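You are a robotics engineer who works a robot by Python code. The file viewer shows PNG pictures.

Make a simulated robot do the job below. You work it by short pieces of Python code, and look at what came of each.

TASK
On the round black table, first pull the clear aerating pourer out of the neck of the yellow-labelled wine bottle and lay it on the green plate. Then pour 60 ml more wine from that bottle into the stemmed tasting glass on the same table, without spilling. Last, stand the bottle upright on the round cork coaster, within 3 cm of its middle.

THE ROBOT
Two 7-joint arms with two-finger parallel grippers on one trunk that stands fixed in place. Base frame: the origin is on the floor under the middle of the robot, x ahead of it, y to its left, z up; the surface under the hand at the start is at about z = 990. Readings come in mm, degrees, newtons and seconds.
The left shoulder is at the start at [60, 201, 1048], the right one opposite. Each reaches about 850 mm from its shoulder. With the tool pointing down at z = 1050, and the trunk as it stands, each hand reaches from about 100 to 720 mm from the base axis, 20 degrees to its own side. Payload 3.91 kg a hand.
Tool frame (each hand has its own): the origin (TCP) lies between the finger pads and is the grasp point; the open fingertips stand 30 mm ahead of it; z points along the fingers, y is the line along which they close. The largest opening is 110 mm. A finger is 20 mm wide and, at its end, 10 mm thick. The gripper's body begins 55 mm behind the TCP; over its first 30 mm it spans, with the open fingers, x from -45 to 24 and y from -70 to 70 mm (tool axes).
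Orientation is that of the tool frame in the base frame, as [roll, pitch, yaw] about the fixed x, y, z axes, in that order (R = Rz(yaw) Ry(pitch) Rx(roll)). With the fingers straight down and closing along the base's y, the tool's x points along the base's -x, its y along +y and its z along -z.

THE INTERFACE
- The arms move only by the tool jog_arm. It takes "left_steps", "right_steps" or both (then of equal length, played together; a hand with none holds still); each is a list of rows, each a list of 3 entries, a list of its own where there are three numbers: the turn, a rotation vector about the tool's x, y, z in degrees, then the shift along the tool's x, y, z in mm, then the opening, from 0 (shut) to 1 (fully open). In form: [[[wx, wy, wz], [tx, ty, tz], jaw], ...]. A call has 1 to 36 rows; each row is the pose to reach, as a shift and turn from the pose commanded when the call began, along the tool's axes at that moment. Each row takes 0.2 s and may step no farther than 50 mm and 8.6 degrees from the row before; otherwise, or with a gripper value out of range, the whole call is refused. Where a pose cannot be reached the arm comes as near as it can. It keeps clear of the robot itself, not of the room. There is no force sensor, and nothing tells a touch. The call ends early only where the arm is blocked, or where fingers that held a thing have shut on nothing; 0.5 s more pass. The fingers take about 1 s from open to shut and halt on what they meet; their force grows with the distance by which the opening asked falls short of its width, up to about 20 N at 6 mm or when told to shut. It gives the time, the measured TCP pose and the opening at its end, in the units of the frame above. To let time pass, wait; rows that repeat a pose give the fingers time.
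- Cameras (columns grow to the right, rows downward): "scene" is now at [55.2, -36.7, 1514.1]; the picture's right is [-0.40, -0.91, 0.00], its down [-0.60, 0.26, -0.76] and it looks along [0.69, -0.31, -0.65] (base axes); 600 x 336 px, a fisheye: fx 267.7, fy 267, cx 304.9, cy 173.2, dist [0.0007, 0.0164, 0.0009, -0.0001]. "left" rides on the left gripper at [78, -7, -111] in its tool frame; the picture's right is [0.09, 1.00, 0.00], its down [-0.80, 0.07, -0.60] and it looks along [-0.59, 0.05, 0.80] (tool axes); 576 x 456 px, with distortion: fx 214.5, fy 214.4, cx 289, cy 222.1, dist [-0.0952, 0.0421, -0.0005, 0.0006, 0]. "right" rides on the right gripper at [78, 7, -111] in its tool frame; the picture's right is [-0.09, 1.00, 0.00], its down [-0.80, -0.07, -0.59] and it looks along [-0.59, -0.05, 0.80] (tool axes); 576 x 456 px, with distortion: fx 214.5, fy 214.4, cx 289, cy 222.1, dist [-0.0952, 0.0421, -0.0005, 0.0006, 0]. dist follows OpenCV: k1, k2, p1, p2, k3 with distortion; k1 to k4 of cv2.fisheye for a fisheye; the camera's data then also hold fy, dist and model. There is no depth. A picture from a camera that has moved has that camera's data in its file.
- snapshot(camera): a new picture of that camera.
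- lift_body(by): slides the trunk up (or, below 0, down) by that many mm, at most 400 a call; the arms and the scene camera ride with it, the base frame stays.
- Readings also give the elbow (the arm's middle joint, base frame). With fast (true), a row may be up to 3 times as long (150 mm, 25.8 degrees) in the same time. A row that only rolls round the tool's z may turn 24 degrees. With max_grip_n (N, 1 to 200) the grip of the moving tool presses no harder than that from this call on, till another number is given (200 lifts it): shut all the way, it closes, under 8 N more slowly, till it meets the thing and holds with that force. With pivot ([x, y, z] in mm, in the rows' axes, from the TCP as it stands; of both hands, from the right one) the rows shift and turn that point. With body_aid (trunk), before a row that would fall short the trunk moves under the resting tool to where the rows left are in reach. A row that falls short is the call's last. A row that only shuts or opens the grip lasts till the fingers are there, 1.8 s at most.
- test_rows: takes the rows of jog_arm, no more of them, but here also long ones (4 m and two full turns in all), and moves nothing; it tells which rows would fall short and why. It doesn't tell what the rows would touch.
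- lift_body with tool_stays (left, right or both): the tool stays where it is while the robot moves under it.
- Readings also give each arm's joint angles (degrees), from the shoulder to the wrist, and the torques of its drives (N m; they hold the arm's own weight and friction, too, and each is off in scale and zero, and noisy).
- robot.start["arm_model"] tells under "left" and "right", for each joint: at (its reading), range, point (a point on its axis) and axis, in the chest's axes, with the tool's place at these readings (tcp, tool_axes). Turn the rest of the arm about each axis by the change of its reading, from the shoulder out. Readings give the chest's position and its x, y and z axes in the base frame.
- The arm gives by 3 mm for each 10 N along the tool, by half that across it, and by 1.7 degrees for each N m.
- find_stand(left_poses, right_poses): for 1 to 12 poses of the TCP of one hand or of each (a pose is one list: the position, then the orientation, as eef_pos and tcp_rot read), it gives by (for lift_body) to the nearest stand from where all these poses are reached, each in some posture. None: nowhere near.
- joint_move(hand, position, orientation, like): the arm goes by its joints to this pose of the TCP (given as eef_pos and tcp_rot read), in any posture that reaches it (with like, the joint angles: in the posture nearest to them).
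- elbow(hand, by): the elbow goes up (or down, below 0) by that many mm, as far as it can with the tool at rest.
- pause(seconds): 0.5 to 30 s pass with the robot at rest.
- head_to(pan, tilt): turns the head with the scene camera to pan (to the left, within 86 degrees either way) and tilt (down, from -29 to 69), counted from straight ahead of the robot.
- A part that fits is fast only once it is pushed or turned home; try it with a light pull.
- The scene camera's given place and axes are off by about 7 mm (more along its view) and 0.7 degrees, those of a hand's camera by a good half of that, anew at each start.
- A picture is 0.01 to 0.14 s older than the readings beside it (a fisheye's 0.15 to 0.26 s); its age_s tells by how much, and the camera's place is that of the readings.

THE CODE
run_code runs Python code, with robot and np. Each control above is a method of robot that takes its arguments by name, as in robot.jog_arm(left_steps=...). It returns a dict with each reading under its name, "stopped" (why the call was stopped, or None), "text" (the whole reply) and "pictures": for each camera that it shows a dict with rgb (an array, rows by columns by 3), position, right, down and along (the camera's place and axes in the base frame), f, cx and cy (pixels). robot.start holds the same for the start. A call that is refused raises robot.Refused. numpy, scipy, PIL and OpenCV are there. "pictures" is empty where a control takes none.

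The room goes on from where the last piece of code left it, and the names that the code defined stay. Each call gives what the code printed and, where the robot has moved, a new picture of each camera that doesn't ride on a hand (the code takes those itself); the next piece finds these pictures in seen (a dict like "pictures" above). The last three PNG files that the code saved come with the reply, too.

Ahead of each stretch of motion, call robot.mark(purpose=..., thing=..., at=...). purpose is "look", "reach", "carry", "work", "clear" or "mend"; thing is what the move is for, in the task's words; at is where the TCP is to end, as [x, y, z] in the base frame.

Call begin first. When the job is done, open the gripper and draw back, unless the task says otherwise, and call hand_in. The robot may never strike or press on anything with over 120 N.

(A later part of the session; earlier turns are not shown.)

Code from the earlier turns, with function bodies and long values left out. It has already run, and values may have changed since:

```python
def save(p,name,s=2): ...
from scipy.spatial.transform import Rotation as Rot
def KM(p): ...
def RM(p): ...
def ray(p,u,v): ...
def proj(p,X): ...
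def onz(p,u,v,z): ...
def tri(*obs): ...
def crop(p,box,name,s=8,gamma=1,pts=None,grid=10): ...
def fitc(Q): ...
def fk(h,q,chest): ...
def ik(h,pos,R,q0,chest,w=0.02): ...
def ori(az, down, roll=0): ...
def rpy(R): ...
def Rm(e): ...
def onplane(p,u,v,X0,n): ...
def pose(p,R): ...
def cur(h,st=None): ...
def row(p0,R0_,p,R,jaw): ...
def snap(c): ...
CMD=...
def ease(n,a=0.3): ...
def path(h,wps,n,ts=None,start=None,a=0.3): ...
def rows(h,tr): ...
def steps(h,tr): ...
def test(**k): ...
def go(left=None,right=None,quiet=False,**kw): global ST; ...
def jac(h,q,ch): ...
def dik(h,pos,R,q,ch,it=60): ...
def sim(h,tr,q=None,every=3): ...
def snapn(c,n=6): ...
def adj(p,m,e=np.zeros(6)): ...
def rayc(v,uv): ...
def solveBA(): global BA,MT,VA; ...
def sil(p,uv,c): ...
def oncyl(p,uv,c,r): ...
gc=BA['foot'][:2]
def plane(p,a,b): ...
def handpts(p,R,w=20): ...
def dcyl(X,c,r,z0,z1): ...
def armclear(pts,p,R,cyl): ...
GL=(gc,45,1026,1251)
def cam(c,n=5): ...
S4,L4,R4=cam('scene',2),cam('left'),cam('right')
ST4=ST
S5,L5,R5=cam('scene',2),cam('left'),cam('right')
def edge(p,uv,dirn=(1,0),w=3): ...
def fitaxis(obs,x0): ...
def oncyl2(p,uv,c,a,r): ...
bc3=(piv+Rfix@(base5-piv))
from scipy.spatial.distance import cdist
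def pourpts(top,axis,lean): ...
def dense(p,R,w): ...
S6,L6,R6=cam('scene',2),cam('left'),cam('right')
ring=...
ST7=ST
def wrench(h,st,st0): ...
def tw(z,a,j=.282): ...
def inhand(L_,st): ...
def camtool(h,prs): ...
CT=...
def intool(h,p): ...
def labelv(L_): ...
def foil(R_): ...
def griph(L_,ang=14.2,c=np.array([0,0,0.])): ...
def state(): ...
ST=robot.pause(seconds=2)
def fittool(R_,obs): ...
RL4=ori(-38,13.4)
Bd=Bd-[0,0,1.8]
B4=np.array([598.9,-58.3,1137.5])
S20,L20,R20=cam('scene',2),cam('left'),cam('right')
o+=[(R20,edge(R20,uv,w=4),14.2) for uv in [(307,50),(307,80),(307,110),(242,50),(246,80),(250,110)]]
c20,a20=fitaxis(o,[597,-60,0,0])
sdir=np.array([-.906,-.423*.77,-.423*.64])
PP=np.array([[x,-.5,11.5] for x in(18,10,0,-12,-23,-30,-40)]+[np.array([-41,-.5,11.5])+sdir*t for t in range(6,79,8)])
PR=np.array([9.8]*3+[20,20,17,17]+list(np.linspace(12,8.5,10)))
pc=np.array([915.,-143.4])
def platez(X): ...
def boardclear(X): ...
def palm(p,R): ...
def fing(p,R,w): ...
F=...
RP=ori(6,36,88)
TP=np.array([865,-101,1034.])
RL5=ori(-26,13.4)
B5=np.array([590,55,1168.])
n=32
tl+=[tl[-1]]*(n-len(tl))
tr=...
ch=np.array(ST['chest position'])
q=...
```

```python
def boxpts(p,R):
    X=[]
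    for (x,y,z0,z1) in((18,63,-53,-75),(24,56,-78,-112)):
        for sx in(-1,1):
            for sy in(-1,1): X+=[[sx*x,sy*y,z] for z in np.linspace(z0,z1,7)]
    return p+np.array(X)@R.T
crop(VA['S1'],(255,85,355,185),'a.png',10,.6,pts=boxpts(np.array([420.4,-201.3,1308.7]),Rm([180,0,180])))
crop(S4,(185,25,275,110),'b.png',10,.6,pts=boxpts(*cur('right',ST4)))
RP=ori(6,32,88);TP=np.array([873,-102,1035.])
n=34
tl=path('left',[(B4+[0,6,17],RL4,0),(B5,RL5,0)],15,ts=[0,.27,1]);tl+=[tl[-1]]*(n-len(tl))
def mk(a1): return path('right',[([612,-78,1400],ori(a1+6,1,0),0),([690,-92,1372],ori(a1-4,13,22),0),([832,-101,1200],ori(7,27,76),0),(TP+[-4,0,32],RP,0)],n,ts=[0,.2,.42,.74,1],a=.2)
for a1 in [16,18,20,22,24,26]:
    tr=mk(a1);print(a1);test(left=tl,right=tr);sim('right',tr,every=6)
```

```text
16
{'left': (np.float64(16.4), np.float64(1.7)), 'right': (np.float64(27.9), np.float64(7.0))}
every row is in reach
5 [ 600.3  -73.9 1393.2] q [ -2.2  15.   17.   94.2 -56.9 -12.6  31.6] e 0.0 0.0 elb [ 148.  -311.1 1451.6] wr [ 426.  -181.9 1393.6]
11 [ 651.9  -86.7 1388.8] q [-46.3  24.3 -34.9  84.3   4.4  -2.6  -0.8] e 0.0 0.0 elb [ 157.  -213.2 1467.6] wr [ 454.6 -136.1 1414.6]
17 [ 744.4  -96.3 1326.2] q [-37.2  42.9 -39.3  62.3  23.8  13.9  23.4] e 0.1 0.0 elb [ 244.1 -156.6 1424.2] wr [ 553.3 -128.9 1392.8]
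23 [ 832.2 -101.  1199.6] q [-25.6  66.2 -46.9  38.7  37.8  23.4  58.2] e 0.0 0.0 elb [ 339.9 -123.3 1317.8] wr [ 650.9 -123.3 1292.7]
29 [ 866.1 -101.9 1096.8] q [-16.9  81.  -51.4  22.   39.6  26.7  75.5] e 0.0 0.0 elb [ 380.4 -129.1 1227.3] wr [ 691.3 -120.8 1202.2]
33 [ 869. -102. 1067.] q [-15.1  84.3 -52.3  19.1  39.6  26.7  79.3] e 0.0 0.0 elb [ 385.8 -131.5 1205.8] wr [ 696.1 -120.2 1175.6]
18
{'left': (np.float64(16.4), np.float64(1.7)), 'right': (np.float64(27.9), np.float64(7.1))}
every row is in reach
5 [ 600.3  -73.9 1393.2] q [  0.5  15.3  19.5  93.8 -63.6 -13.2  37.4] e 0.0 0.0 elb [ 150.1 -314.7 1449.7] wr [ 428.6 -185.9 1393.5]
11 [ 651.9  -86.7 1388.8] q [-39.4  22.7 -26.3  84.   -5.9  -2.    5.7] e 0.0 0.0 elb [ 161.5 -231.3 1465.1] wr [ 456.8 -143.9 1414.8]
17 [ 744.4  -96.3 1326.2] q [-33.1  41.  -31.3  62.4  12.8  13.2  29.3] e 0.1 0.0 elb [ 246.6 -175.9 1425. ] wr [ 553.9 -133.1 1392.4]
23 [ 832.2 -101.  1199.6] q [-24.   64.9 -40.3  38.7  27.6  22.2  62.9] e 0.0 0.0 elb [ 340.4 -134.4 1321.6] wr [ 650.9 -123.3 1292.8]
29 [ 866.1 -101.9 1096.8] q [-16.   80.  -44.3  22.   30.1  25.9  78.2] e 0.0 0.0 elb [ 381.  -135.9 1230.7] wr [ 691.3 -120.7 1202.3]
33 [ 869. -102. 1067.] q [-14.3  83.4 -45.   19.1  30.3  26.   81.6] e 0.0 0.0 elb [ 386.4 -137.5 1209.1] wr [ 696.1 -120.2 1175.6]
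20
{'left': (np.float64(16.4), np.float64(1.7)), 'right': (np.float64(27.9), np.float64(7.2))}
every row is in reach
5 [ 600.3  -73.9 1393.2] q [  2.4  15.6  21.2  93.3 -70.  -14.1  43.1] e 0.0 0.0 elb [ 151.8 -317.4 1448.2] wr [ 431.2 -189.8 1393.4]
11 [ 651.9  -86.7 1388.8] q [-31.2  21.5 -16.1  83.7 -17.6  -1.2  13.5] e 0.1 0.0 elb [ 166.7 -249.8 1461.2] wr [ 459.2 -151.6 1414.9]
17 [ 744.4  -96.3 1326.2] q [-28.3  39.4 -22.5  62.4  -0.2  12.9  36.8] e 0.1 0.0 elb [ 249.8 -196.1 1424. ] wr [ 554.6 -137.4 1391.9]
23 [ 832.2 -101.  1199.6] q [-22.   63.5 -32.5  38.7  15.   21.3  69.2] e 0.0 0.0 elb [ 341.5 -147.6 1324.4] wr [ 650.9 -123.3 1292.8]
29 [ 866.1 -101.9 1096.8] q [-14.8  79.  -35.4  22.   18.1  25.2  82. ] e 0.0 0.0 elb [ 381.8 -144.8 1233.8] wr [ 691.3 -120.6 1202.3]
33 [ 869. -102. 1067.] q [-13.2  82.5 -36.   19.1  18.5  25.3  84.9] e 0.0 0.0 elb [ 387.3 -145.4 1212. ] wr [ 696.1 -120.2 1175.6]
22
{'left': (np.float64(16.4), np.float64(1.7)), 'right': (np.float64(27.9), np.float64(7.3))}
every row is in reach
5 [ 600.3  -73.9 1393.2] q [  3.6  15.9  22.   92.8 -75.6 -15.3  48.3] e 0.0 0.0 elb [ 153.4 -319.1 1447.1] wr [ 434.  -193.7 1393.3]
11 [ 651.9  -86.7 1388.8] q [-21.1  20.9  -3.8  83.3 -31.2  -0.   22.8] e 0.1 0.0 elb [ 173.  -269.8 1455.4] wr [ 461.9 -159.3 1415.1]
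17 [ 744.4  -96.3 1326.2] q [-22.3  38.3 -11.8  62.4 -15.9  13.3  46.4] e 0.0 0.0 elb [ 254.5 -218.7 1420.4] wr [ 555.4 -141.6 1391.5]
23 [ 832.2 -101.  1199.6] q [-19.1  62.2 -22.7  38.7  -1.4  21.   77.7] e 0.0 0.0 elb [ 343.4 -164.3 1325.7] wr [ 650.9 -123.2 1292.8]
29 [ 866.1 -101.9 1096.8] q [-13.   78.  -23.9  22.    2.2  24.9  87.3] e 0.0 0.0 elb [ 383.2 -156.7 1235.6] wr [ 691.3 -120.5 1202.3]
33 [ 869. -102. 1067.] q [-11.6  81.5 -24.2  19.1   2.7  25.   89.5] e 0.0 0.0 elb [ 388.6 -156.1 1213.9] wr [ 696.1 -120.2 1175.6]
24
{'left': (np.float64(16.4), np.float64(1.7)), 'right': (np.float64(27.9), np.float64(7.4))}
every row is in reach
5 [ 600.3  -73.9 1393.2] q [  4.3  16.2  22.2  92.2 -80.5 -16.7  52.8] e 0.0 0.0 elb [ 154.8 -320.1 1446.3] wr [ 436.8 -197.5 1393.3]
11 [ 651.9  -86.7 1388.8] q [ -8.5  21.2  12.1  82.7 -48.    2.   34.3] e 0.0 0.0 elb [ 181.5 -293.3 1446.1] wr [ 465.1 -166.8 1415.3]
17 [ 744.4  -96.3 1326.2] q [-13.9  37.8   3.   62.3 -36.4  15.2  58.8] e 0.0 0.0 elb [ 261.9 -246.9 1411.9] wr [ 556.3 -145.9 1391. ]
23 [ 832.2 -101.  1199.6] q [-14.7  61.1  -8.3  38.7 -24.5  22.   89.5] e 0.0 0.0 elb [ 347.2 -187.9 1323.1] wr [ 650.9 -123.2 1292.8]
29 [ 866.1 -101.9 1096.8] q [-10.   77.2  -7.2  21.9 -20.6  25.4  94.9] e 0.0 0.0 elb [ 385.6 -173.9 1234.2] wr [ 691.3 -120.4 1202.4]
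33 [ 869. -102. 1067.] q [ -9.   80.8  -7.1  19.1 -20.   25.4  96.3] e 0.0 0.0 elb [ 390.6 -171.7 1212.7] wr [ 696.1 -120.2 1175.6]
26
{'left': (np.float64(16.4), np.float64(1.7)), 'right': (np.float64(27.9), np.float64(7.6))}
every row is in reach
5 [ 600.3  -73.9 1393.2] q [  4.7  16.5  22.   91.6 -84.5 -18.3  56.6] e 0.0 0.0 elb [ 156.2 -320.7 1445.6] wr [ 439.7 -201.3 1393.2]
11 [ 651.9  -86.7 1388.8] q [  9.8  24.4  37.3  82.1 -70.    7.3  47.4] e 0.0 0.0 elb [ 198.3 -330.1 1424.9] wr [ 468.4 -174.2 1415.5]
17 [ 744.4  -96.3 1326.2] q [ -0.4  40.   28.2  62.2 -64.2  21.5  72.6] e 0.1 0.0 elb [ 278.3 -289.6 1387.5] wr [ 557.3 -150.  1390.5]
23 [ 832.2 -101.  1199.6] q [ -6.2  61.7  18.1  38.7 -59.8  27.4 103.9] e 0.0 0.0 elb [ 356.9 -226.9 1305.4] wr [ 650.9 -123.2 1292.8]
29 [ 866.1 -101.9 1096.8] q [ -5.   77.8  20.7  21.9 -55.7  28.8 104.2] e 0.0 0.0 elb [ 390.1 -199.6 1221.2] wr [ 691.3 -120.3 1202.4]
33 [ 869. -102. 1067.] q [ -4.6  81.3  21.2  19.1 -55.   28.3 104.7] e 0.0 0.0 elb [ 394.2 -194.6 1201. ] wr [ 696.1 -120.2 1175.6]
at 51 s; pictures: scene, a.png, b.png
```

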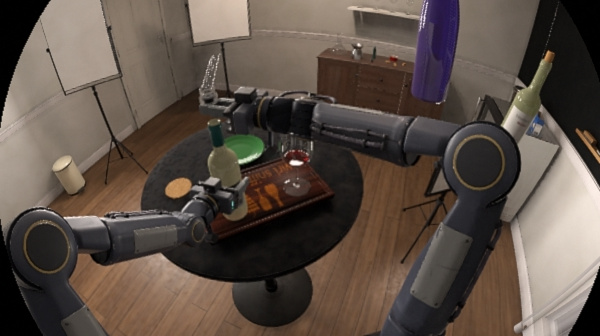

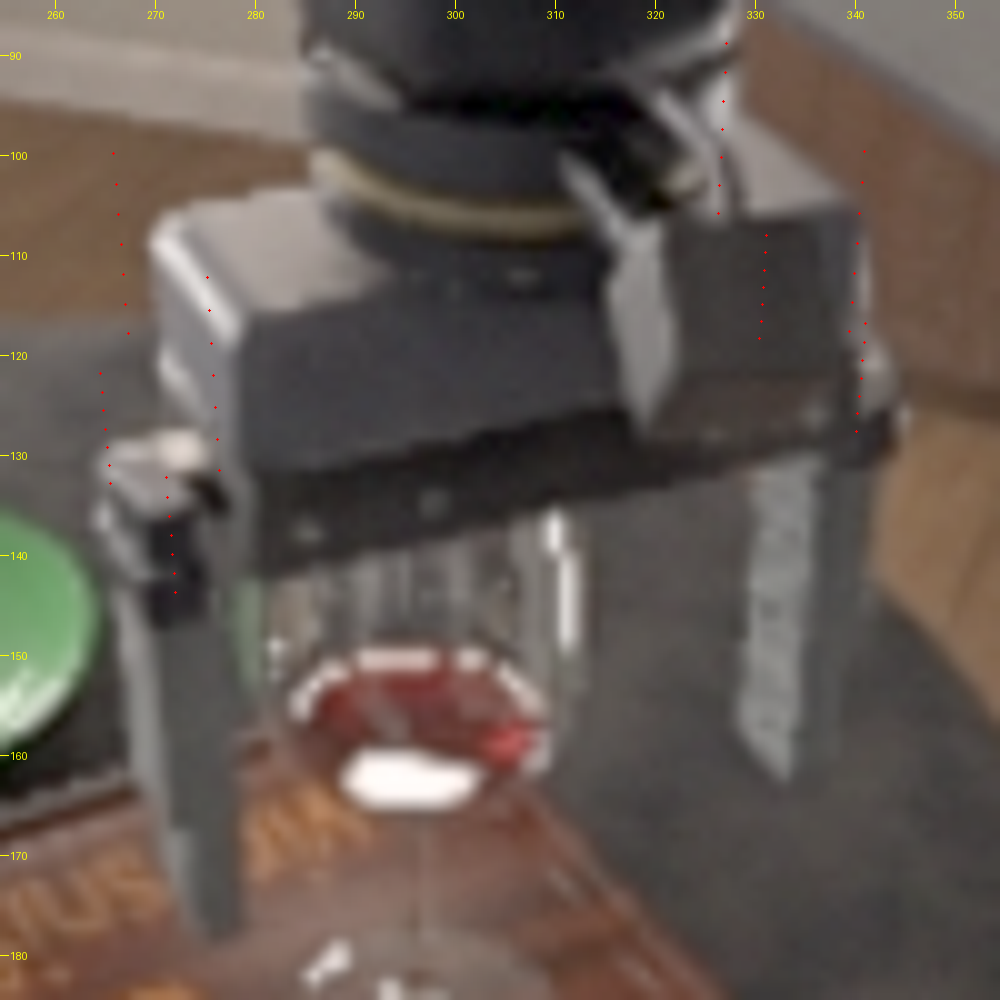

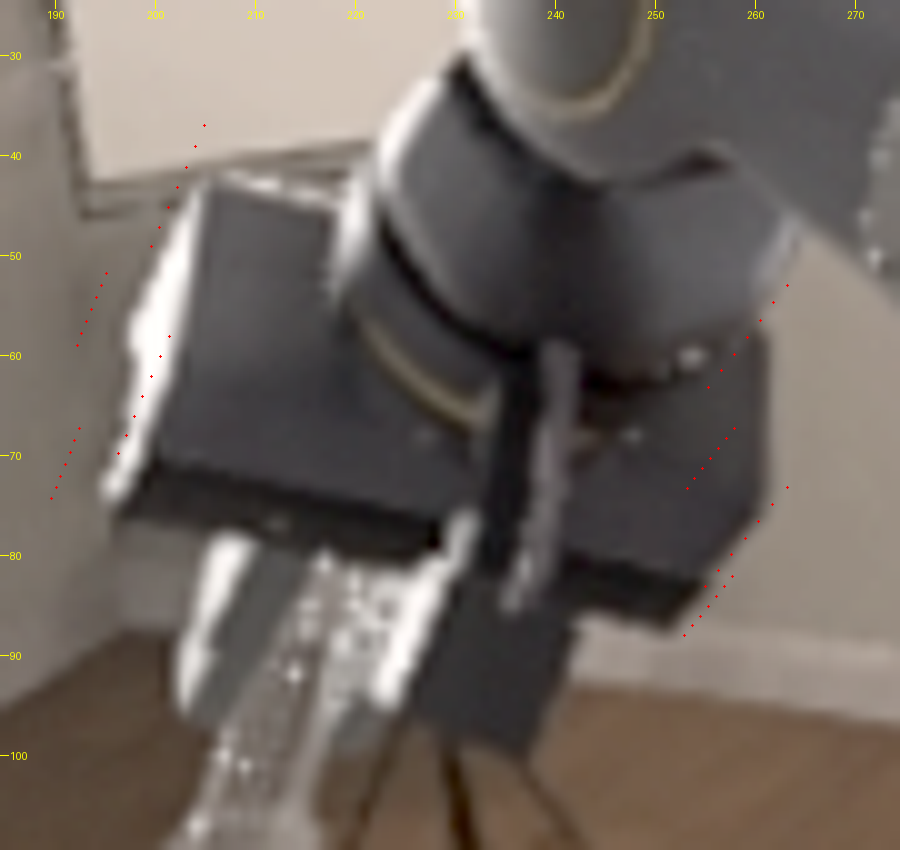

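```python
RP=ori(6,33,88);TP=np.array([871,-102,1034.])
tr=mk(20)
q=np.array(ST['right_joint angles']);mins=[]
for i,(w,l) in enumerate(zip(tr,tl)):
    q,e,eo,pts=dik('right',w[0],w[1],q,ch);X=w[0]+PP@w[1].T
    body=(l[0],38,l[0][2]-113,l[0][2]+105);neck=(l[0],15.5,l[0][2],l[0][2]+186)
    mins.append([*armclear(pts,w[0],w[1],GL),*armclear(pts,w[0],w[1],body),*armclear(pts,w[0],w[1],neck),(dcyl(X,*neck)-PR).min(),(dcyl(X,*GL)-PR).min()])
print(np.min(mins,0),q)
assert np.min(mins)>10
robot.mark(purpose='carry',thing='clear aerating pourer to the green plate',at=[float(x) for x in TP])
go(tl,tr)
S21,L21,R21=cam('scene',2),cam('left'),cam('right');ST21=ST
print('grip h',griph(L21,13.4)+48.6)
ring=[[pc[0]+r*np.cos(a),pc[1]+r*np.sin(a),z] for r,z in((100.4,1012),(53,998)) for a in np.linspace(0,6.28,60)]
crop(R21,(0,0,576,300),'a.png',3,.7,pts=ring);crop(S21,(150,80,350,250),'b.png',6,.7)
```

```text
[ 43.   70.   90.   51.   54.   29.    9.5 157.8] [-13.3  82.3 -36.1  19.   18.4  26.6  85. ]
Traceback (most recent call last):
  File "code48", line 10, in <module>
    assert np.min(mins)>10
           ^^^^^^^^^^^^^^^
AssertionError
at 51 s; pictures: none, as the robot has not moved
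```

```python
robot.mark(purpose='carry',thing='clear aerating pourer to the green plate',at=[float(x) for x in TP])
go(tl,tr)
S21,L21,R21=cam('scene',2),cam('left'),cam('right');ST21=ST
print('grip h',griph(L21,13.4)+48.6)
ring=[[pc[0]+r*np.cos(a),pc[1]+r*np.sin(a),z] for r,z in((100.4,1012),(53,998)) for a in np.linspace(0,6.28,60)]
crop(R21,(0,0,576,300),'a.png',3,.7,pts=ring);crop(S21,(150,80,350,250),'b.png',6,.7)
```

```text
left at [ 589.1   54.8 1168.5] err [-0.9 -0.2  0.5] [-0.08, 0.59, -0.26] w 72.3 q [-14.8, 28.8, -2.0, 112.8, -13.8, -30.6, -8.9] tq [-6.58, -16.91, 4.21, -9.83, -0.22, -3.17, -0.01] elbow [216.6, 264.8, 1434.8]
right at [ 867.9 -102.1 1067.3] err [ 0.9 -0.1  1.3] [0.0, -0.22, 0.02] w 19.6 q [-14.3, 80.8, -36.4, 22.2, 19.8, 24.9, 83.7] tq [-8.84, -22.65, -0.9, -7.45, 0.09, -1.12, 0.08] elbow [385.1, -142.9, 1224.2]
t 58.7 stopped None chest [4.0, -1.3, 1142.0]
grip h 113.56596346372012
at 59 s; pictures: scene, a.png, b.png
```

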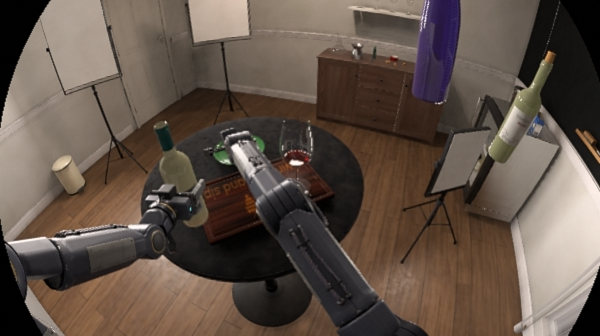

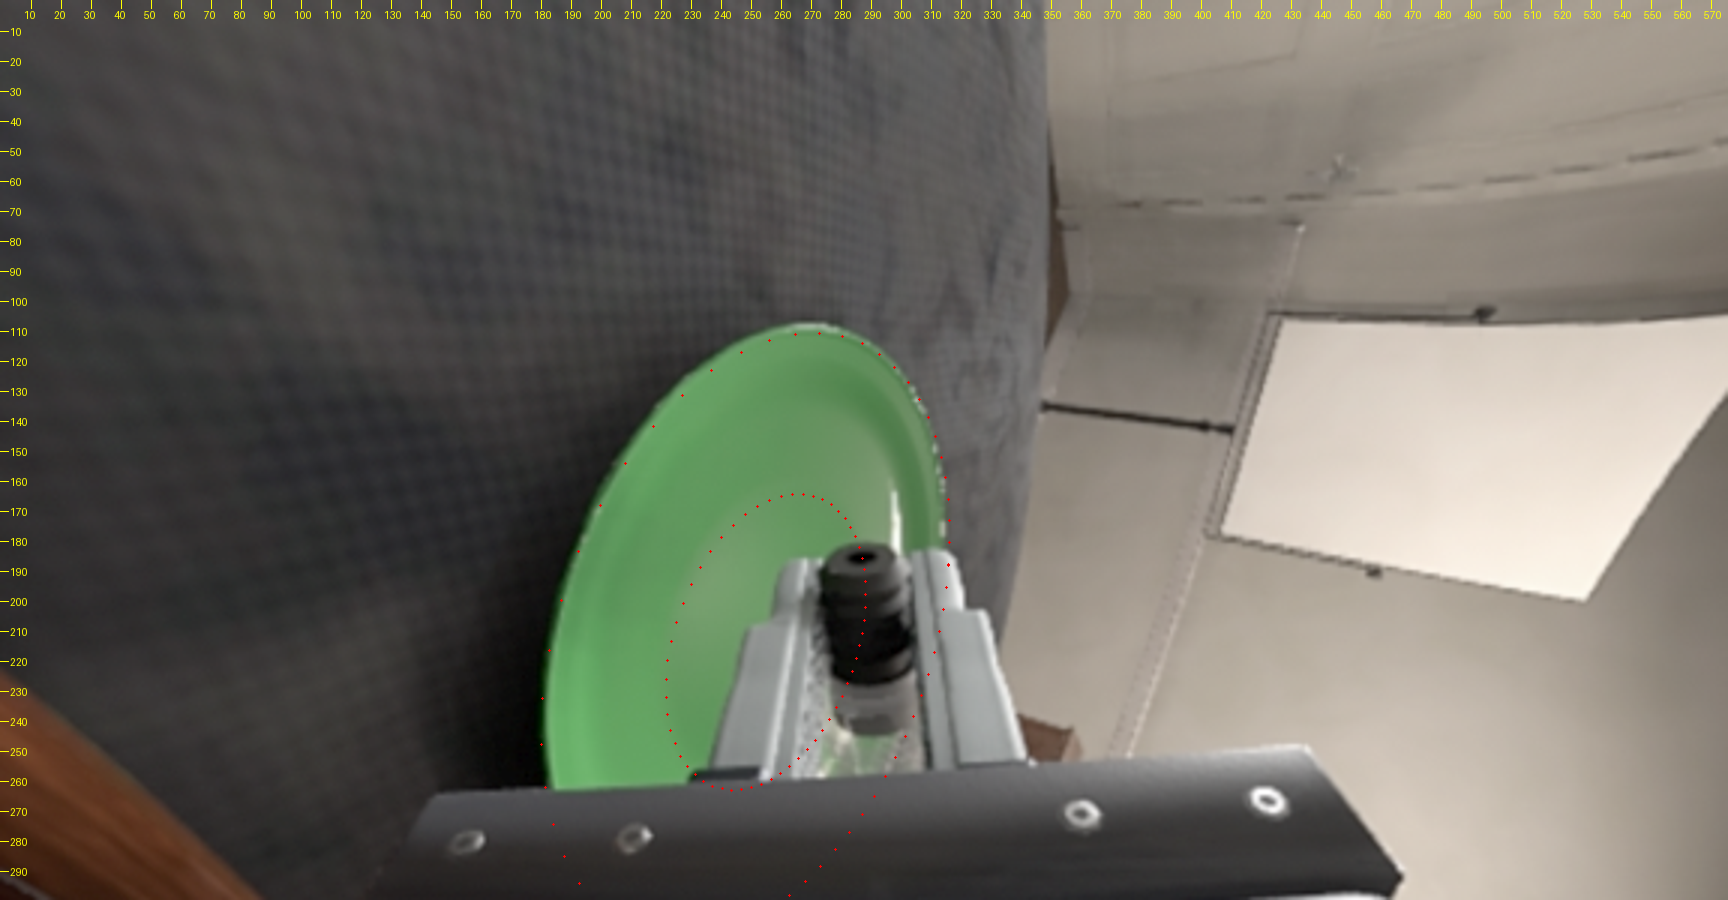

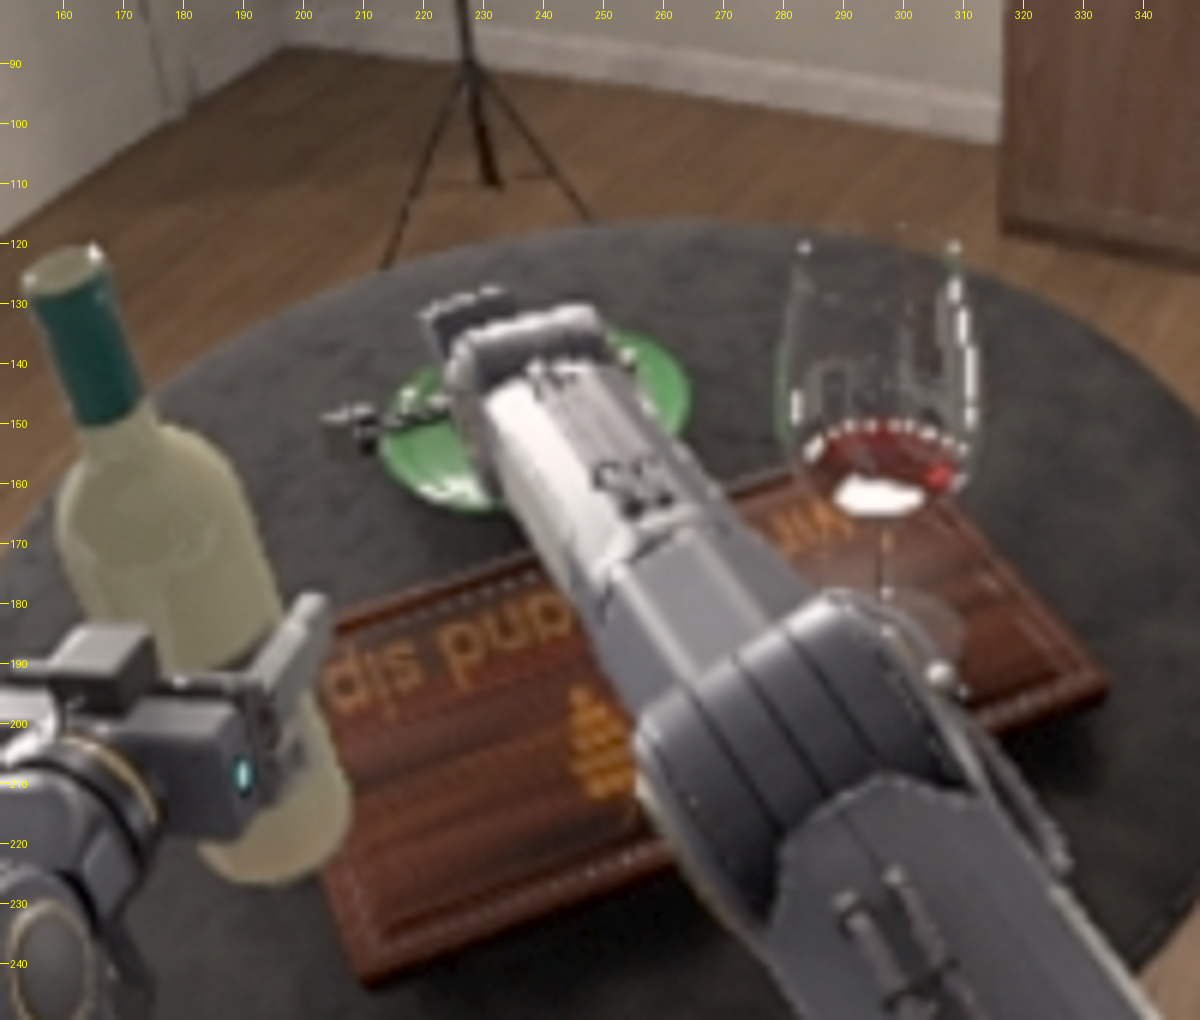

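```python
TP=np.array([871,-101,1032.5])
go(right=path('right',[(TP,RP,0)],8))
print(wrench('right',ST,ST21))
R22=cam('right');ST22=ST
crop(R22,(0,0,576,300),'a.png',3,.7,pts=ring)
```

```text
right at [ 872.2 -101.4 1033. ] err [ 1.2 -0.4  0.5] [-0.02, -0.02, -0.09] w 19.6 q [-12.2, 85.1, -36.6, 18.4, 19.7, 23.8, 84.6] tq [-8.63, -22.7, -1.23, -7.92, -0.02, -1.25, 0.14] elbow [389.9, -142.6, 1198.8]
t 60.6 stopped None chest [4.1, -1.3, 1142.0]
[ 1.  -0.5  0.2]
at 61 s; pictures: scene, a.png
```

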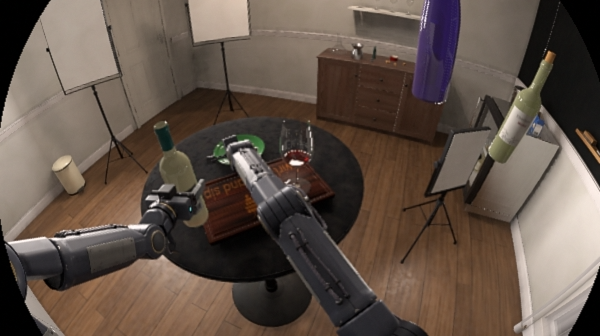

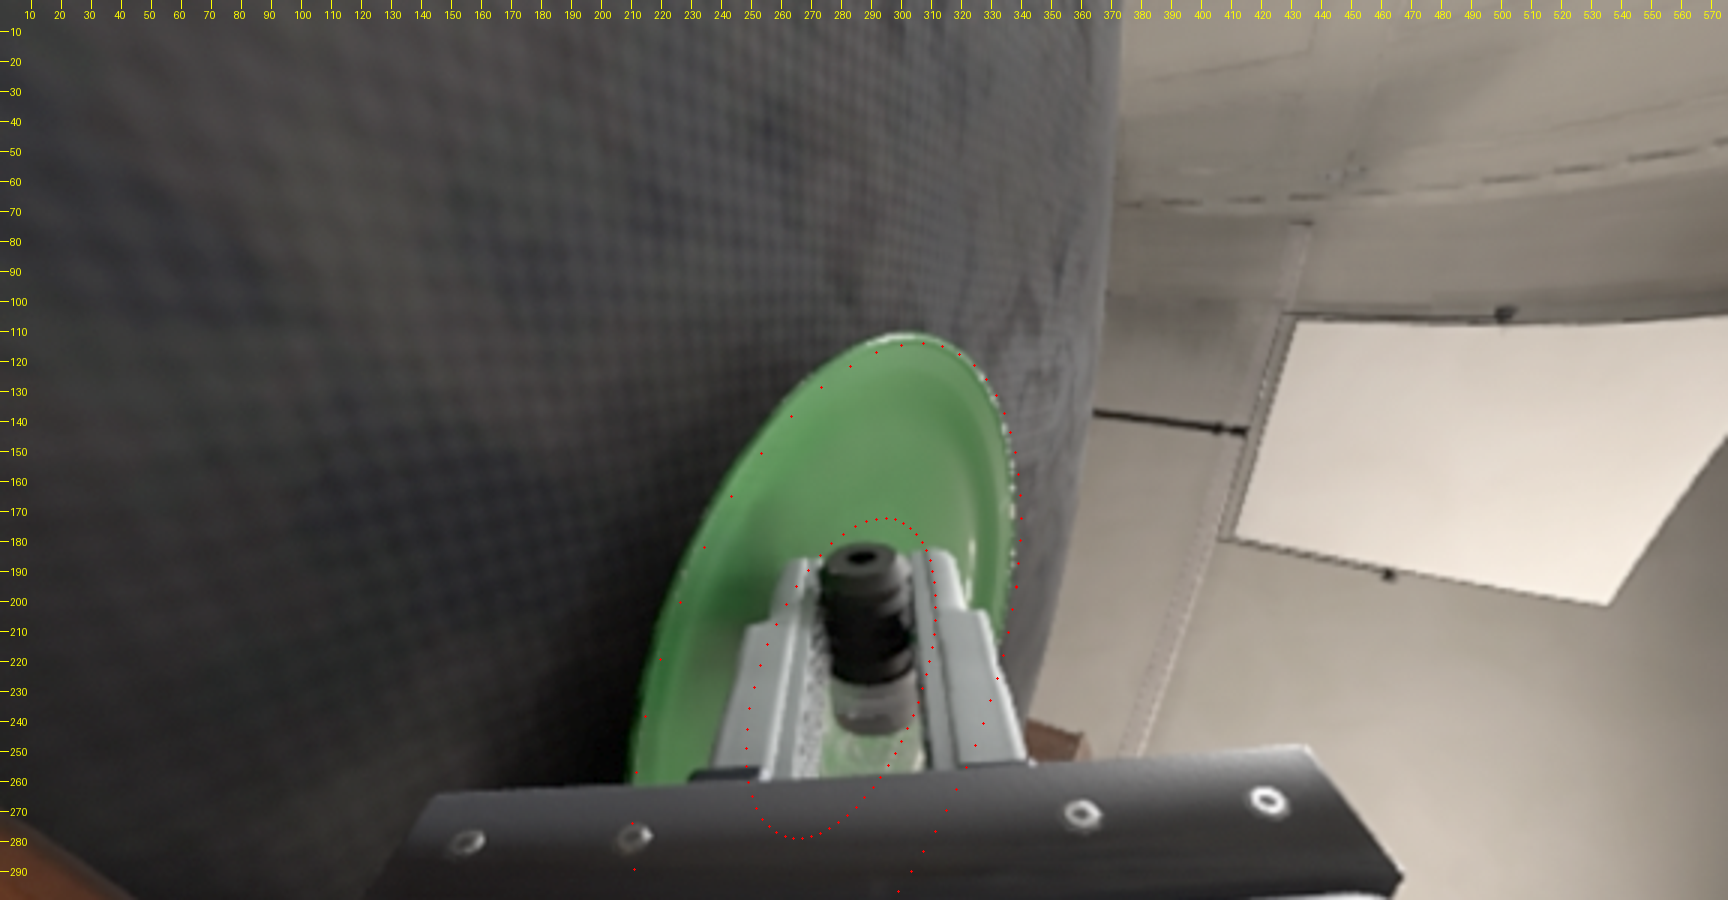

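```python
T1=TP+[0,0,-.5]
go(right=[(T1,RP,.245)]*4)
print(wrench('right',ST,ST21))
R23=cam('right',3)
crop(R23,(180,90,380,290),'a.png',5,.7)
```

```text
right at [ 872.3 -100.1 1032.8] err [1.3 0.9 0.8] [-0.02, -0.02, 0.01] w 26.7 q [-12.2, 85.3, -36.7, 17.9, 19.6, 24.2, 84.9] tq [-8.89, -22.31, -0.86, -7.5, 0.05, -1.03, 0.15] elbow [387.4, -144.5, 1192.2]
t 61.8 stopped None chest [4.0, -1.3, 1142.0]
[-0.5 -0.  -0.1]
at 62 s; pictures: scene, a.png
```

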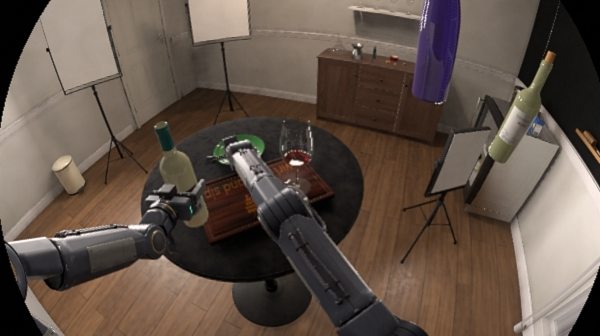

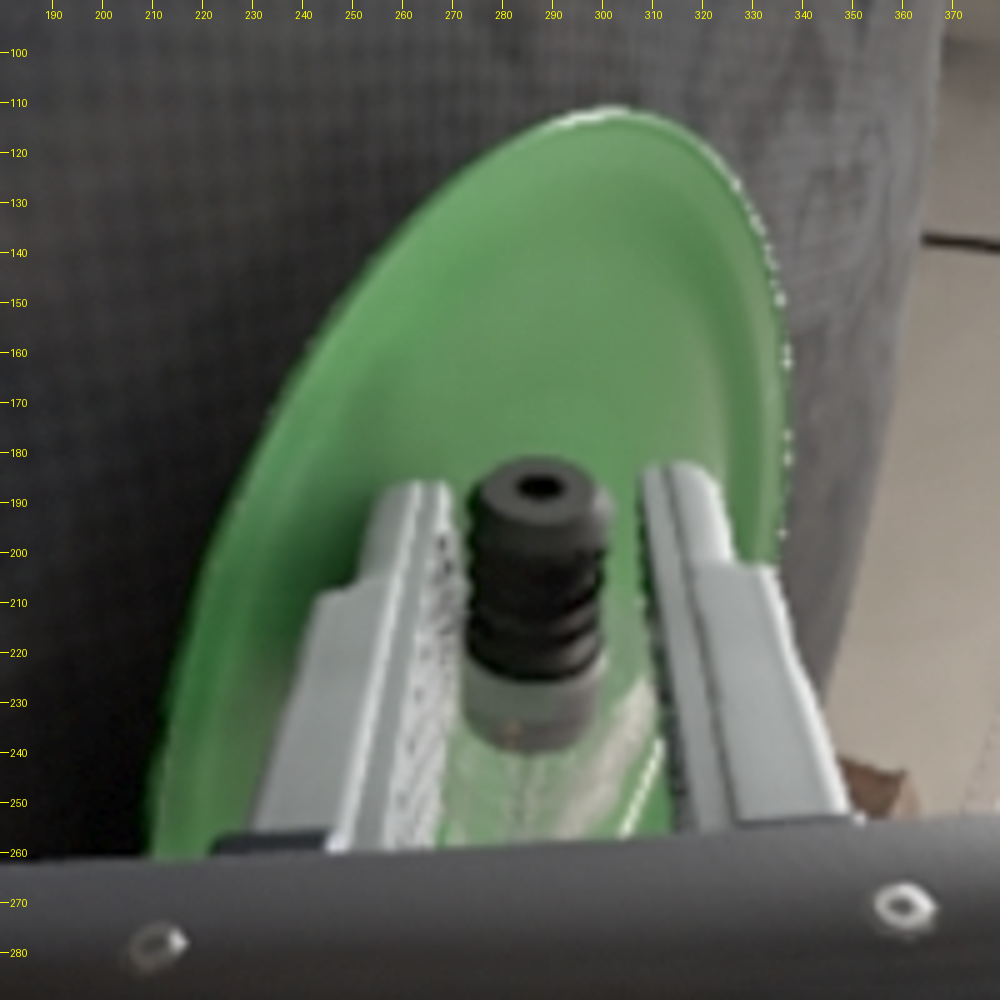

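```python
tipo=np.array([0,-23.4,30.]);tip0=T1+RP@tipo
RP2=ori(6,38,88);tip1=tip0-17*RP[:,2]+[0,0,-4.5];T2=tip1-RP2@tipo
print(tip0,tip1,T2,np.linalg.norm(T2-205*RP2[:,2]-[63,-202.5,1142]),platez(tip1+[0,10,0]))
robot.mark(purpose='clear',thing='clear aerating pourer',at=[float(x) for x in T2])
go(right=path('right',[(T2,RP2,.245)],4))
print(wrench('right',ST,ST21))
R24=cam('right',3)
p,R=cur('right',ST22);ref=[p+R@np.array([20,-.5,11])]
crop(R24,(180,90,380,290),'a.png',5,.7,pts=ring+ref)
```

```text
[ 883.4 -100.5  996. ] [ 869.3 -102.  1000.8] [ 860.  -102.2 1037.7] 642.150264635034 [1000.9]
right at [ 861.9 -101.8 1038.6] err [1.9 0.4 0.9] [-0.03, 0.08, -0.03] w 26.7 q [-12.8, 83.6, -37.1, 17.8, 19.1, 31.2, 85.5] tq [-8.79, -21.37, -1.53, -7.89, -0.02, -0.85, 0.17] elbow [387.6, -142.6, 1202.3]
t 63.1 stopped None chest [4.1, -1.3, 1142.0]
[-1.3 -0.4 -0.4]
at 63 s; pictures: scene, a.png
```

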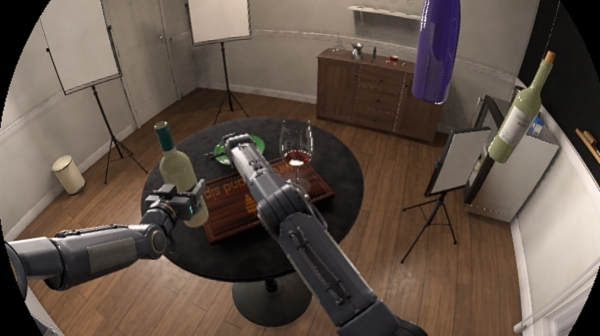

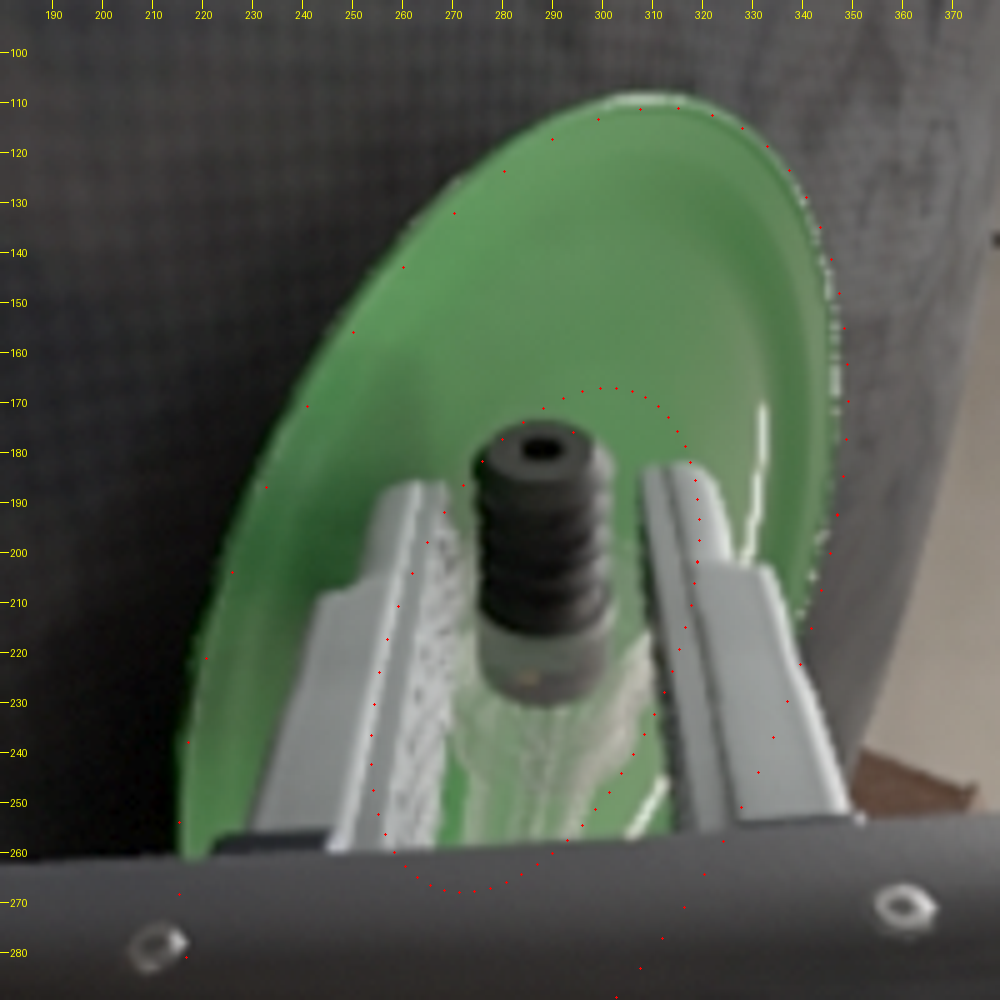

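```python
# bottle interior model
def rin(z,t=3.):
    return np.interp(z,[8,182,193,204,213,221,228,240,298],[37.8-t,37.8-t,36.4-t,32-t*1.2,25.4-t*1.35,17-t*1.4,10.6,9.7,9.7])
zz=np.arange(8.25,298,.5)
def Vol(th,h=0,t=3.):
    th=np.radians(th);r=rin(zz,t);lev=298*np.cos(th)-9.7*np.sin(th)+h
    d=np.clip((lev-zz*np.cos(th))/np.sin(th)/r,-1,1);return (r*r*(np.pi-np.arccos(d)+d*np.sqrt(1-d*d))).sum()*.5/1000
print('fill',[(hh,round((np.pi*rin(zz[zz<hh])**2).sum()*.5/1000)) for hh in (171,186,298)],[(th,round(Vol(th)),round(Vol(th,4))) for th in (60,65,70,72,74,76,78,80,82,84)])
print('level R6',[oncyl(R6,uv,bc3[:2],35) for uv in [(228,18),(245,13),(262,11),(285,9)]],R6['position'])
crop(R6,(200,0,350,70),'a.png',8,.8)
aT=np.array([-np.cos(np.radians(13.4)),0,-np.sin(np.radians(13.4))]);lipT=185*aT+[0,-9.7,0]
def pourpose(th,lip,az):
    u=np.array([np.cos(np.radians(az)),np.sin(np.radians(az)),0]);R=Rot.from_rotvec(u*np.radians(th)).as_matrix()@ori(az,13.4)
    return (np.array(lip,float)-R@lipT,R,0)
for az in [-22,-30,-38]:
    ld=np.array([np.sin(np.radians(az)),-np.cos(np.radians(az)),0]);lip=np.r_[gc,1274]-12*ld
    t=path('left',[pourpose(55,lip-25*ld+[0,0,30],az)],20)+[pourpose(th,lip,az) for th in (62,68,74,80,86)]
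    print(az);sim('left',t,every=5)
```

```text
fill [(171, 620), (186, 677), (298, 784)] [(60, 779, 782), (65, 778, 781), (70, 774, 780), (72, 768, 777), (74, 756, 770), (76, 738, 758), (78, 711, 739), (80, 670, 708), (82, 606, 657), (84, 523, 581)]
level R6 [array([ 581. ,  -92.6, 1201.6]), array([ 571.4,  -86.1, 1201.6]), array([ 565.8,  -79.1, 1202. ]), array([ 561.5,  -68.7, 1202.2])] [ 434.  -130.1 1227.1]
-22
4 [ 608.5   29.8 1174.9] q [-24.8  33.   -9.4 108.   -3.9 -30.3 -21.9] e 0.0 0.0 elb [ 229.1  224.9 1435.4] wr [ 424.9  107.5 1222.7]
9 [ 641.   -14.6 1186.9] q [-40.7  41.8 -23.   98.1  11.2 -28.  -40.5] e 0.0 0.0 elb [ 232.7  148.6 1429.8] wr [ 450.2   46.3 1230.8]
14 [ 673.5  -59.  1199. ] q [-52.6  53.7 -37.3  86.3  24.2 -23.8 -54.9] e 0.0 0.0 elb [ 227.7   65.3 1404.6] wr [ 476.7  -13.1 1233.6]
19 [ 691.9  -84.3 1205.8] q [-57.4  62.1 -46.2  78.5  31.9 -20.  -61.9] e 0.0 0.0 elb [ 223.3   18.3 1377.5] wr [ 492.5  -45.6 1233.1]
24 [ 693.1  -81.4 1270.8] q [-65.1  66.8 -63.1  75.8  29.2 -16.  -77.2] e 0.0 0.0 elb [ 193.3  -18.9 1364. ] wr [ 490.5  -50.6 1274.1]
-30
4 [ 612.9   27.6 1174.9] q [-22.9  33.6  -7.8 107.   -7.3 -30.3 -20.1] e 0.0 0.0 elb [ 234.3  228.6 1432.1] wr [ 430.8  110.  1220.7]
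9 [ 653.1  -20.6 1186.9] q [-35.3  42.4 -18.3  95.4   1.6 -27.6 -35.9] e 0.1 0.0 elb [ 248.1  162.1 1422.3] wr [ 466.4   53.9 1227.4]
14 [ 693.4  -68.7 1199. ] q [-44.2  53.1 -29.1  81.7   7.8 -23.1 -47.8] e 0.0 0.0 elb [ 255.9   92.9 1398. ] wr [ 502.9   -0.3 1231.6]
19 [ 716.3  -96.1 1205.8] q [-47.5  60.  -35.5  72.7  10.8 -19.5 -53.1] e 0.0 0.0 elb [ 260.    55.7 1375.5] wr [ 524.1  -30.1 1233.1]
24 [ 717.8  -93.4 1270.8] q [-56.   62.8 -52.2  70.2   8.  -18.6 -67.5] e 0.0 0.0 elb [ 230.4   19.1 1373.1] wr [ 521.4  -34.8 1274.1]
-38
4 [ 617.    24.9 1174.9] q [-21.   34.2  -6.3 106.  -10.6 -30.3 -18.4] e 0.0 0.0 elb [ 239.4  232.  1428.6] wr [ 436.6  111.8 1218.6]
9 [ 664.4  -28.1 1186.9] q [-30.1  43.4 -13.5  92.3  -7.9 -27.  -31.4] e 0.0 0.0 elb [ 263.1  174.8 1413.3] wr [ 482.7   59.5 1224. ]
14 [ 711.8  -81.1 1199. ] q [-35.6  53.7 -19.8  75.9  -8.9 -21.4 -40.5] e 0.0 0.0 elb [ 283.5  119.8 1385.2] wr [ 530.2    8.9 1229.6]
19 [ 738.7 -111.3 1205.8] q [-36.8  60.  -22.3  64.8 -11.4 -17.  -44.3] e 0.0 0.0 elb [ 296.5   93.4 1361.7] wr [ 557.6  -19.1 1233.1]
24 [ 740.6 -108.8 1270.8] q [-45.9  61.  -39.4  62.4 -12.7 -19.  -58.9] e 0.0 0.0 elb [ 268.1   56.8 1369.2] wr [ 554.3  -23.4 1274.1]
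at 63 s; pictures: a.png
```

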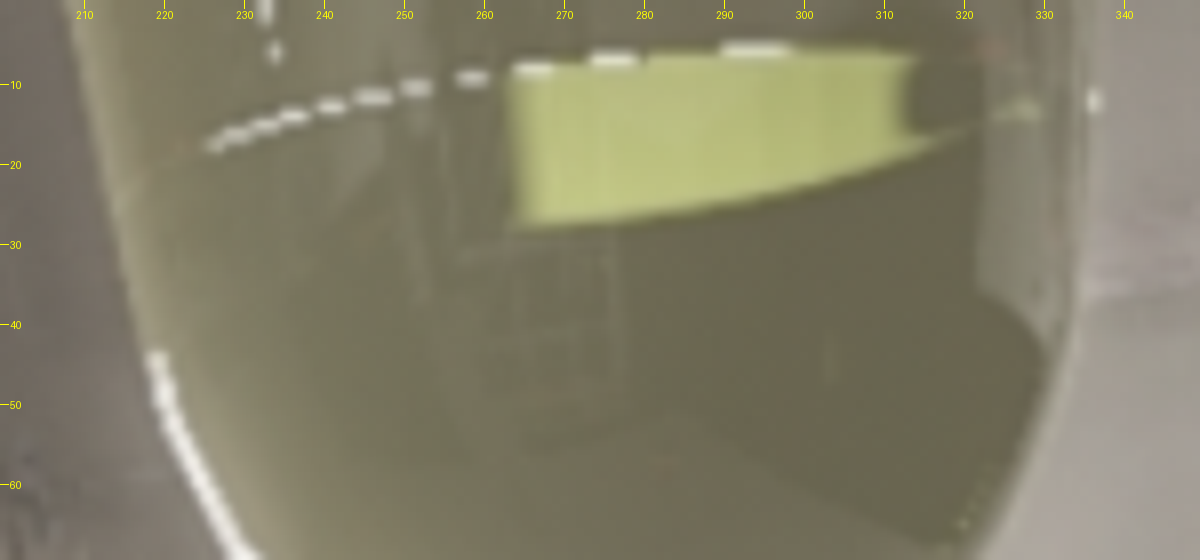

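```python
va=np.radians(-20);camO=np.r_[gc-187*np.array([np.cos(va),np.sin(va)]),1151]
RO=ori(-16,3,90);TO=camO-RO@CT['right'][0];print(camO,TO,dcyl(dense(TO,RO,27),*GL).min())
def mk2(y,a):
    return path('right',[(T2-34*RP2[:,2]+[0,0,1],RP2,.245),([760,-122,1135],ori(6,30,88),.245),([610,y,1175],ori(a,16,89),.245),([508,-200,1165],ori(-3,7,90),.245),(TO+[-22,38,2],ori(-12,4,90),.245),(TO,RO,.245)],26,ts=[0,.1,.28,.52,.75,.91,1],a=.2)
tr=mk2(-140,6);test(right=tr)
q=np.array(ST['right_joint angles']);l=CMD['left'];LH=dense(*l,73)
for i,w in enumerate(tr):
    q,e,eo,pts=dik('right',w[0],w[1],q,ch)
    body=(l[0],38,l[0][2]-113,l[0][2]+105)
    print(i,w[0],q,round(e),'glass',armclear(pts,w[0],w[1],GL),round(dcyl(dense(w[0],w[1],27),*GL).min()),'body',armclear(pts,w[0],w[1],body),'lh',round(cdist(LH,dense(w[0],w[1],27)).min()),pts[3])
```

```text
[ 443.5 -200.3 1151. ] [ 528.4 -309.7 1139.1] 28.057228379206734
{'right': (np.float64(32.0), np.float64(2.8))}
every row is in reach
0 [ 858.5 -102.2 1038.7] [-12.7  84.1 -37.1  17.5  19.1  31.2  85.6] 0 glass (43, 128) 128 body (95, 120) lh 141 [ 389.1 -144.8 1202. ]
1 [ 853.9 -102.5 1042.2] [-14.   82.  -36.6  21.9  19.3  29.4  84.4] 0 glass (44, 124) 124 body (94, 116) lh 136 [ 385.9 -142.2 1215.9]
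2 [ 845.9 -103.3 1048.7] [-15.8  78.9 -35.8  28.   19.6  27.1  82.9] 0 glass (45, 118) 118 body (93, 109) lh 127 [ 380.2 -139.6 1235.9]
3 [ 834.5 -104.8 1058.6] [-17.9  75.  -34.9  35.4  19.7  24.1  81. ] 0 glass (45, 110) 110 body (93, 99) lh 115 [ 371.6 -137.9 1260.7]
4 [ 819.7 -107.6 1074.4] [-20.2  70.1 -33.9  43.7  19.8  20.2  78.9] 0 glass (43, 99) 99 body (95, 87) lh 100 [ 359.2 -138.6 1289.8]
5 [ 802.5 -112.  1095.8] [-22.4  64.5 -32.7  52.2  19.6  15.7  76.8] 0 glass (39, 86) 86 body (98, 75) lh 82 [ 343.  -143.1 1320.5]
6 [ 783.3 -117.  1117.4] [-24.2  58.8 -31.3  60.5  19.1  10.6  74.6] 0 glass (35, 73) 73 body (103, 63) lh 64 [ 324.7 -151.1 1349. ]
7 [ 762.3 -121.6 1133.8] [-25.2  53.4 -29.3  68.6  18.4   4.7  72.6] 0 glass (32, 58) 58 body (106, 54) lh 44 [ 306.3 -162.7 1373. ]
8 [ 738.1 -125.  1144.8] [-25.6  48.1 -26.6  77.1  17.1  -2.   70.9] 0 glass (31, 43) 43 body (107, 48) lh 29 [ 287.8 -177.5 1393.2]
9 [ 709.6 -127.9 1155.2] [-25.9  42.7 -24.2  85.8  15.4  -8.8  70. ] 0 glass (31, 33) 33 body (107, 46) lh 36 [ 267.1 -193.3 1411.5]
10 [ 679.  -130.7 1164.2] [-26.4  37.6 -22.6  94.2  13.7 -15.3  69.9] 0 glass (32, 34) 34 body (108, 52) lh 52 [ 245.6 -207.8 1426.8]
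11 [ 648.7 -133.8 1170.9] [-27.2  33.2 -21.8 102.   12.4 -21.5  70.1] 0 glass (41, 35) 35 body (115, 68) lh 57 [ 225.2 -220.  1438.6]
12 [ 620.9 -137.8 1174.6] [-27.9  29.6 -21.4 108.9  11.6 -27.6  70.4] 0 glass (54, 40) 40 body (125, 87) lh 61 [ 208.3 -229.6 1446.7]
13 [ 596.4 -143.5 1174.8] [-28.4  27.  -21.4 114.9  11.2 -33.6  70.8] 0 glass (68, 51) 51 body (138, 106) lh 72 [ 195.8 -236.8 1451.7]
14 [ 570.2 -152.3 1173.8] [-28.9  24.5 -21.6 121.1  11.1 -39.7  71. ] 0 glass (85, 61) 61 body (156, 128) lh 86 [ 183.3 -244.1 1456. ]
15 [ 544.7 -163.7 1172. ] [-29.2  22.2 -22.1 126.9  11.2 -45.6  71.2] 0 glass (103, 56) 56 body (177, 152) lh 103 [ 172.1 -251.1 1459.2]
16 [ 523.6 -177.  1169.6] [-29.   20.6 -22.7 131.6  11.3 -51.   71.7] 0 glass (118, 55) 54 body (198, 173) lh 120 [ 164.7 -256.6 1460.8]
17 [ 510.5 -191.6 1166.7] [-28.3  20.1 -23.4 134.6  11.3 -55.5  72.4] 0 glass (126, 53) 53 body (214, 188) lh 134 [ 163.  -259.4 1460.8]
18 [ 507.6 -207.2 1163. ] [-27.   21.  -24.1 135.5  11.2 -58.9  73.5] 0 glass (125, 47) 46 body (225, 196) lh 143 [ 168.5 -258.9 1459.1]
19 [ 507.  -226.6 1155.4] [-24.7  22.7 -25.2 135.9  10.  -62.4  75.5] 0 glass (122, 40) 40 body (237, 204) lh 154 [ 179.1 -258.  1455.5]
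20 [ 506.6 -248.2 1146.8] [-22.   24.5 -26.4 135.9   8.5 -65.6  77.6] 0 glass (118, 37) 37 body (252, 213) lh 168 [ 190.7 -258.4 1450.7]
21 [ 506.4 -268.8 1141.4] [-19.6  25.6 -27.5 135.6   7.3 -67.5  79.2] 0 glass (116, 35) 35 body (266, 222) lh 181 [ 198.4 -260.6 1446.9]
22 [ 510.4 -285.7 1140. ] [-17.9  26.2 -28.4 134.4   6.6 -67.8  80.1] 0 glass (111, 33) 33 body (275, 227) lh 189 [ 203.  -263.  1444.4]
23 [ 519.4 -298.7 1139.3] [-16.6  27.2 -28.9 132.2   6.3 -67.2  80.8] 0 glass (102, 30) 30 body (280, 229) lh 195 [ 208.7 -263.9 1441.4]
24 [ 526.1 -306.9 1139.1] [-15.8  27.8 -29.2 130.6   6.3 -66.6  81.2] 0 glass (95, 28) 28 body (283, 230) lh 198 [ 212.7 -264.3 1439.3]
25 [ 528.4 -309.7 1139.1] [-15.6  28.1 -29.3 130.1   6.3 -66.4  81.3] 0 glass (93, 28) 28 body (284, 230) lh 199 [ 214.  -264.4 1438.6]
at 63 s; pictures: scene
```

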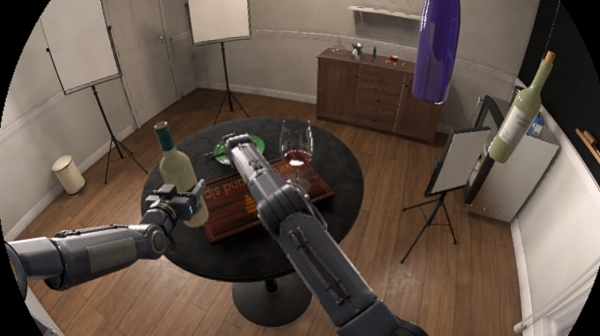

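```python
T3=np.array([808,-110,1088.])
robot.mark(purpose='clear',thing='clear aerating pourer',at=[float(x) for x in T3])
go(right=path('right',[(T2-34*RP2[:,2]+[0,0,.5],RP2,.245),(T3,ori(6,35,88),.245)],7))
R25=cam('right',3)
crop(R25,(170,80,400,290),'a.png',5,.7,pts=ring)
```

```text
right at [ 808.6 -109.9 1090. ] err [0.6 0.1 2. ] [-0.18, 0.16, 0.05] w 26.7 q [-22.0, 65.4, -32.6, 51.0, 19.6, 15.5, 76.7] tq [-7.48, -20.08, -1.44, -7.15, 0.01, -0.99, 0.08] elbow [344.7, -141.0, 1313.8]
t 65.6 stopped None chest [3.9, -1.2, 1142.0]
at 66 s; pictures: scene, a.png
```

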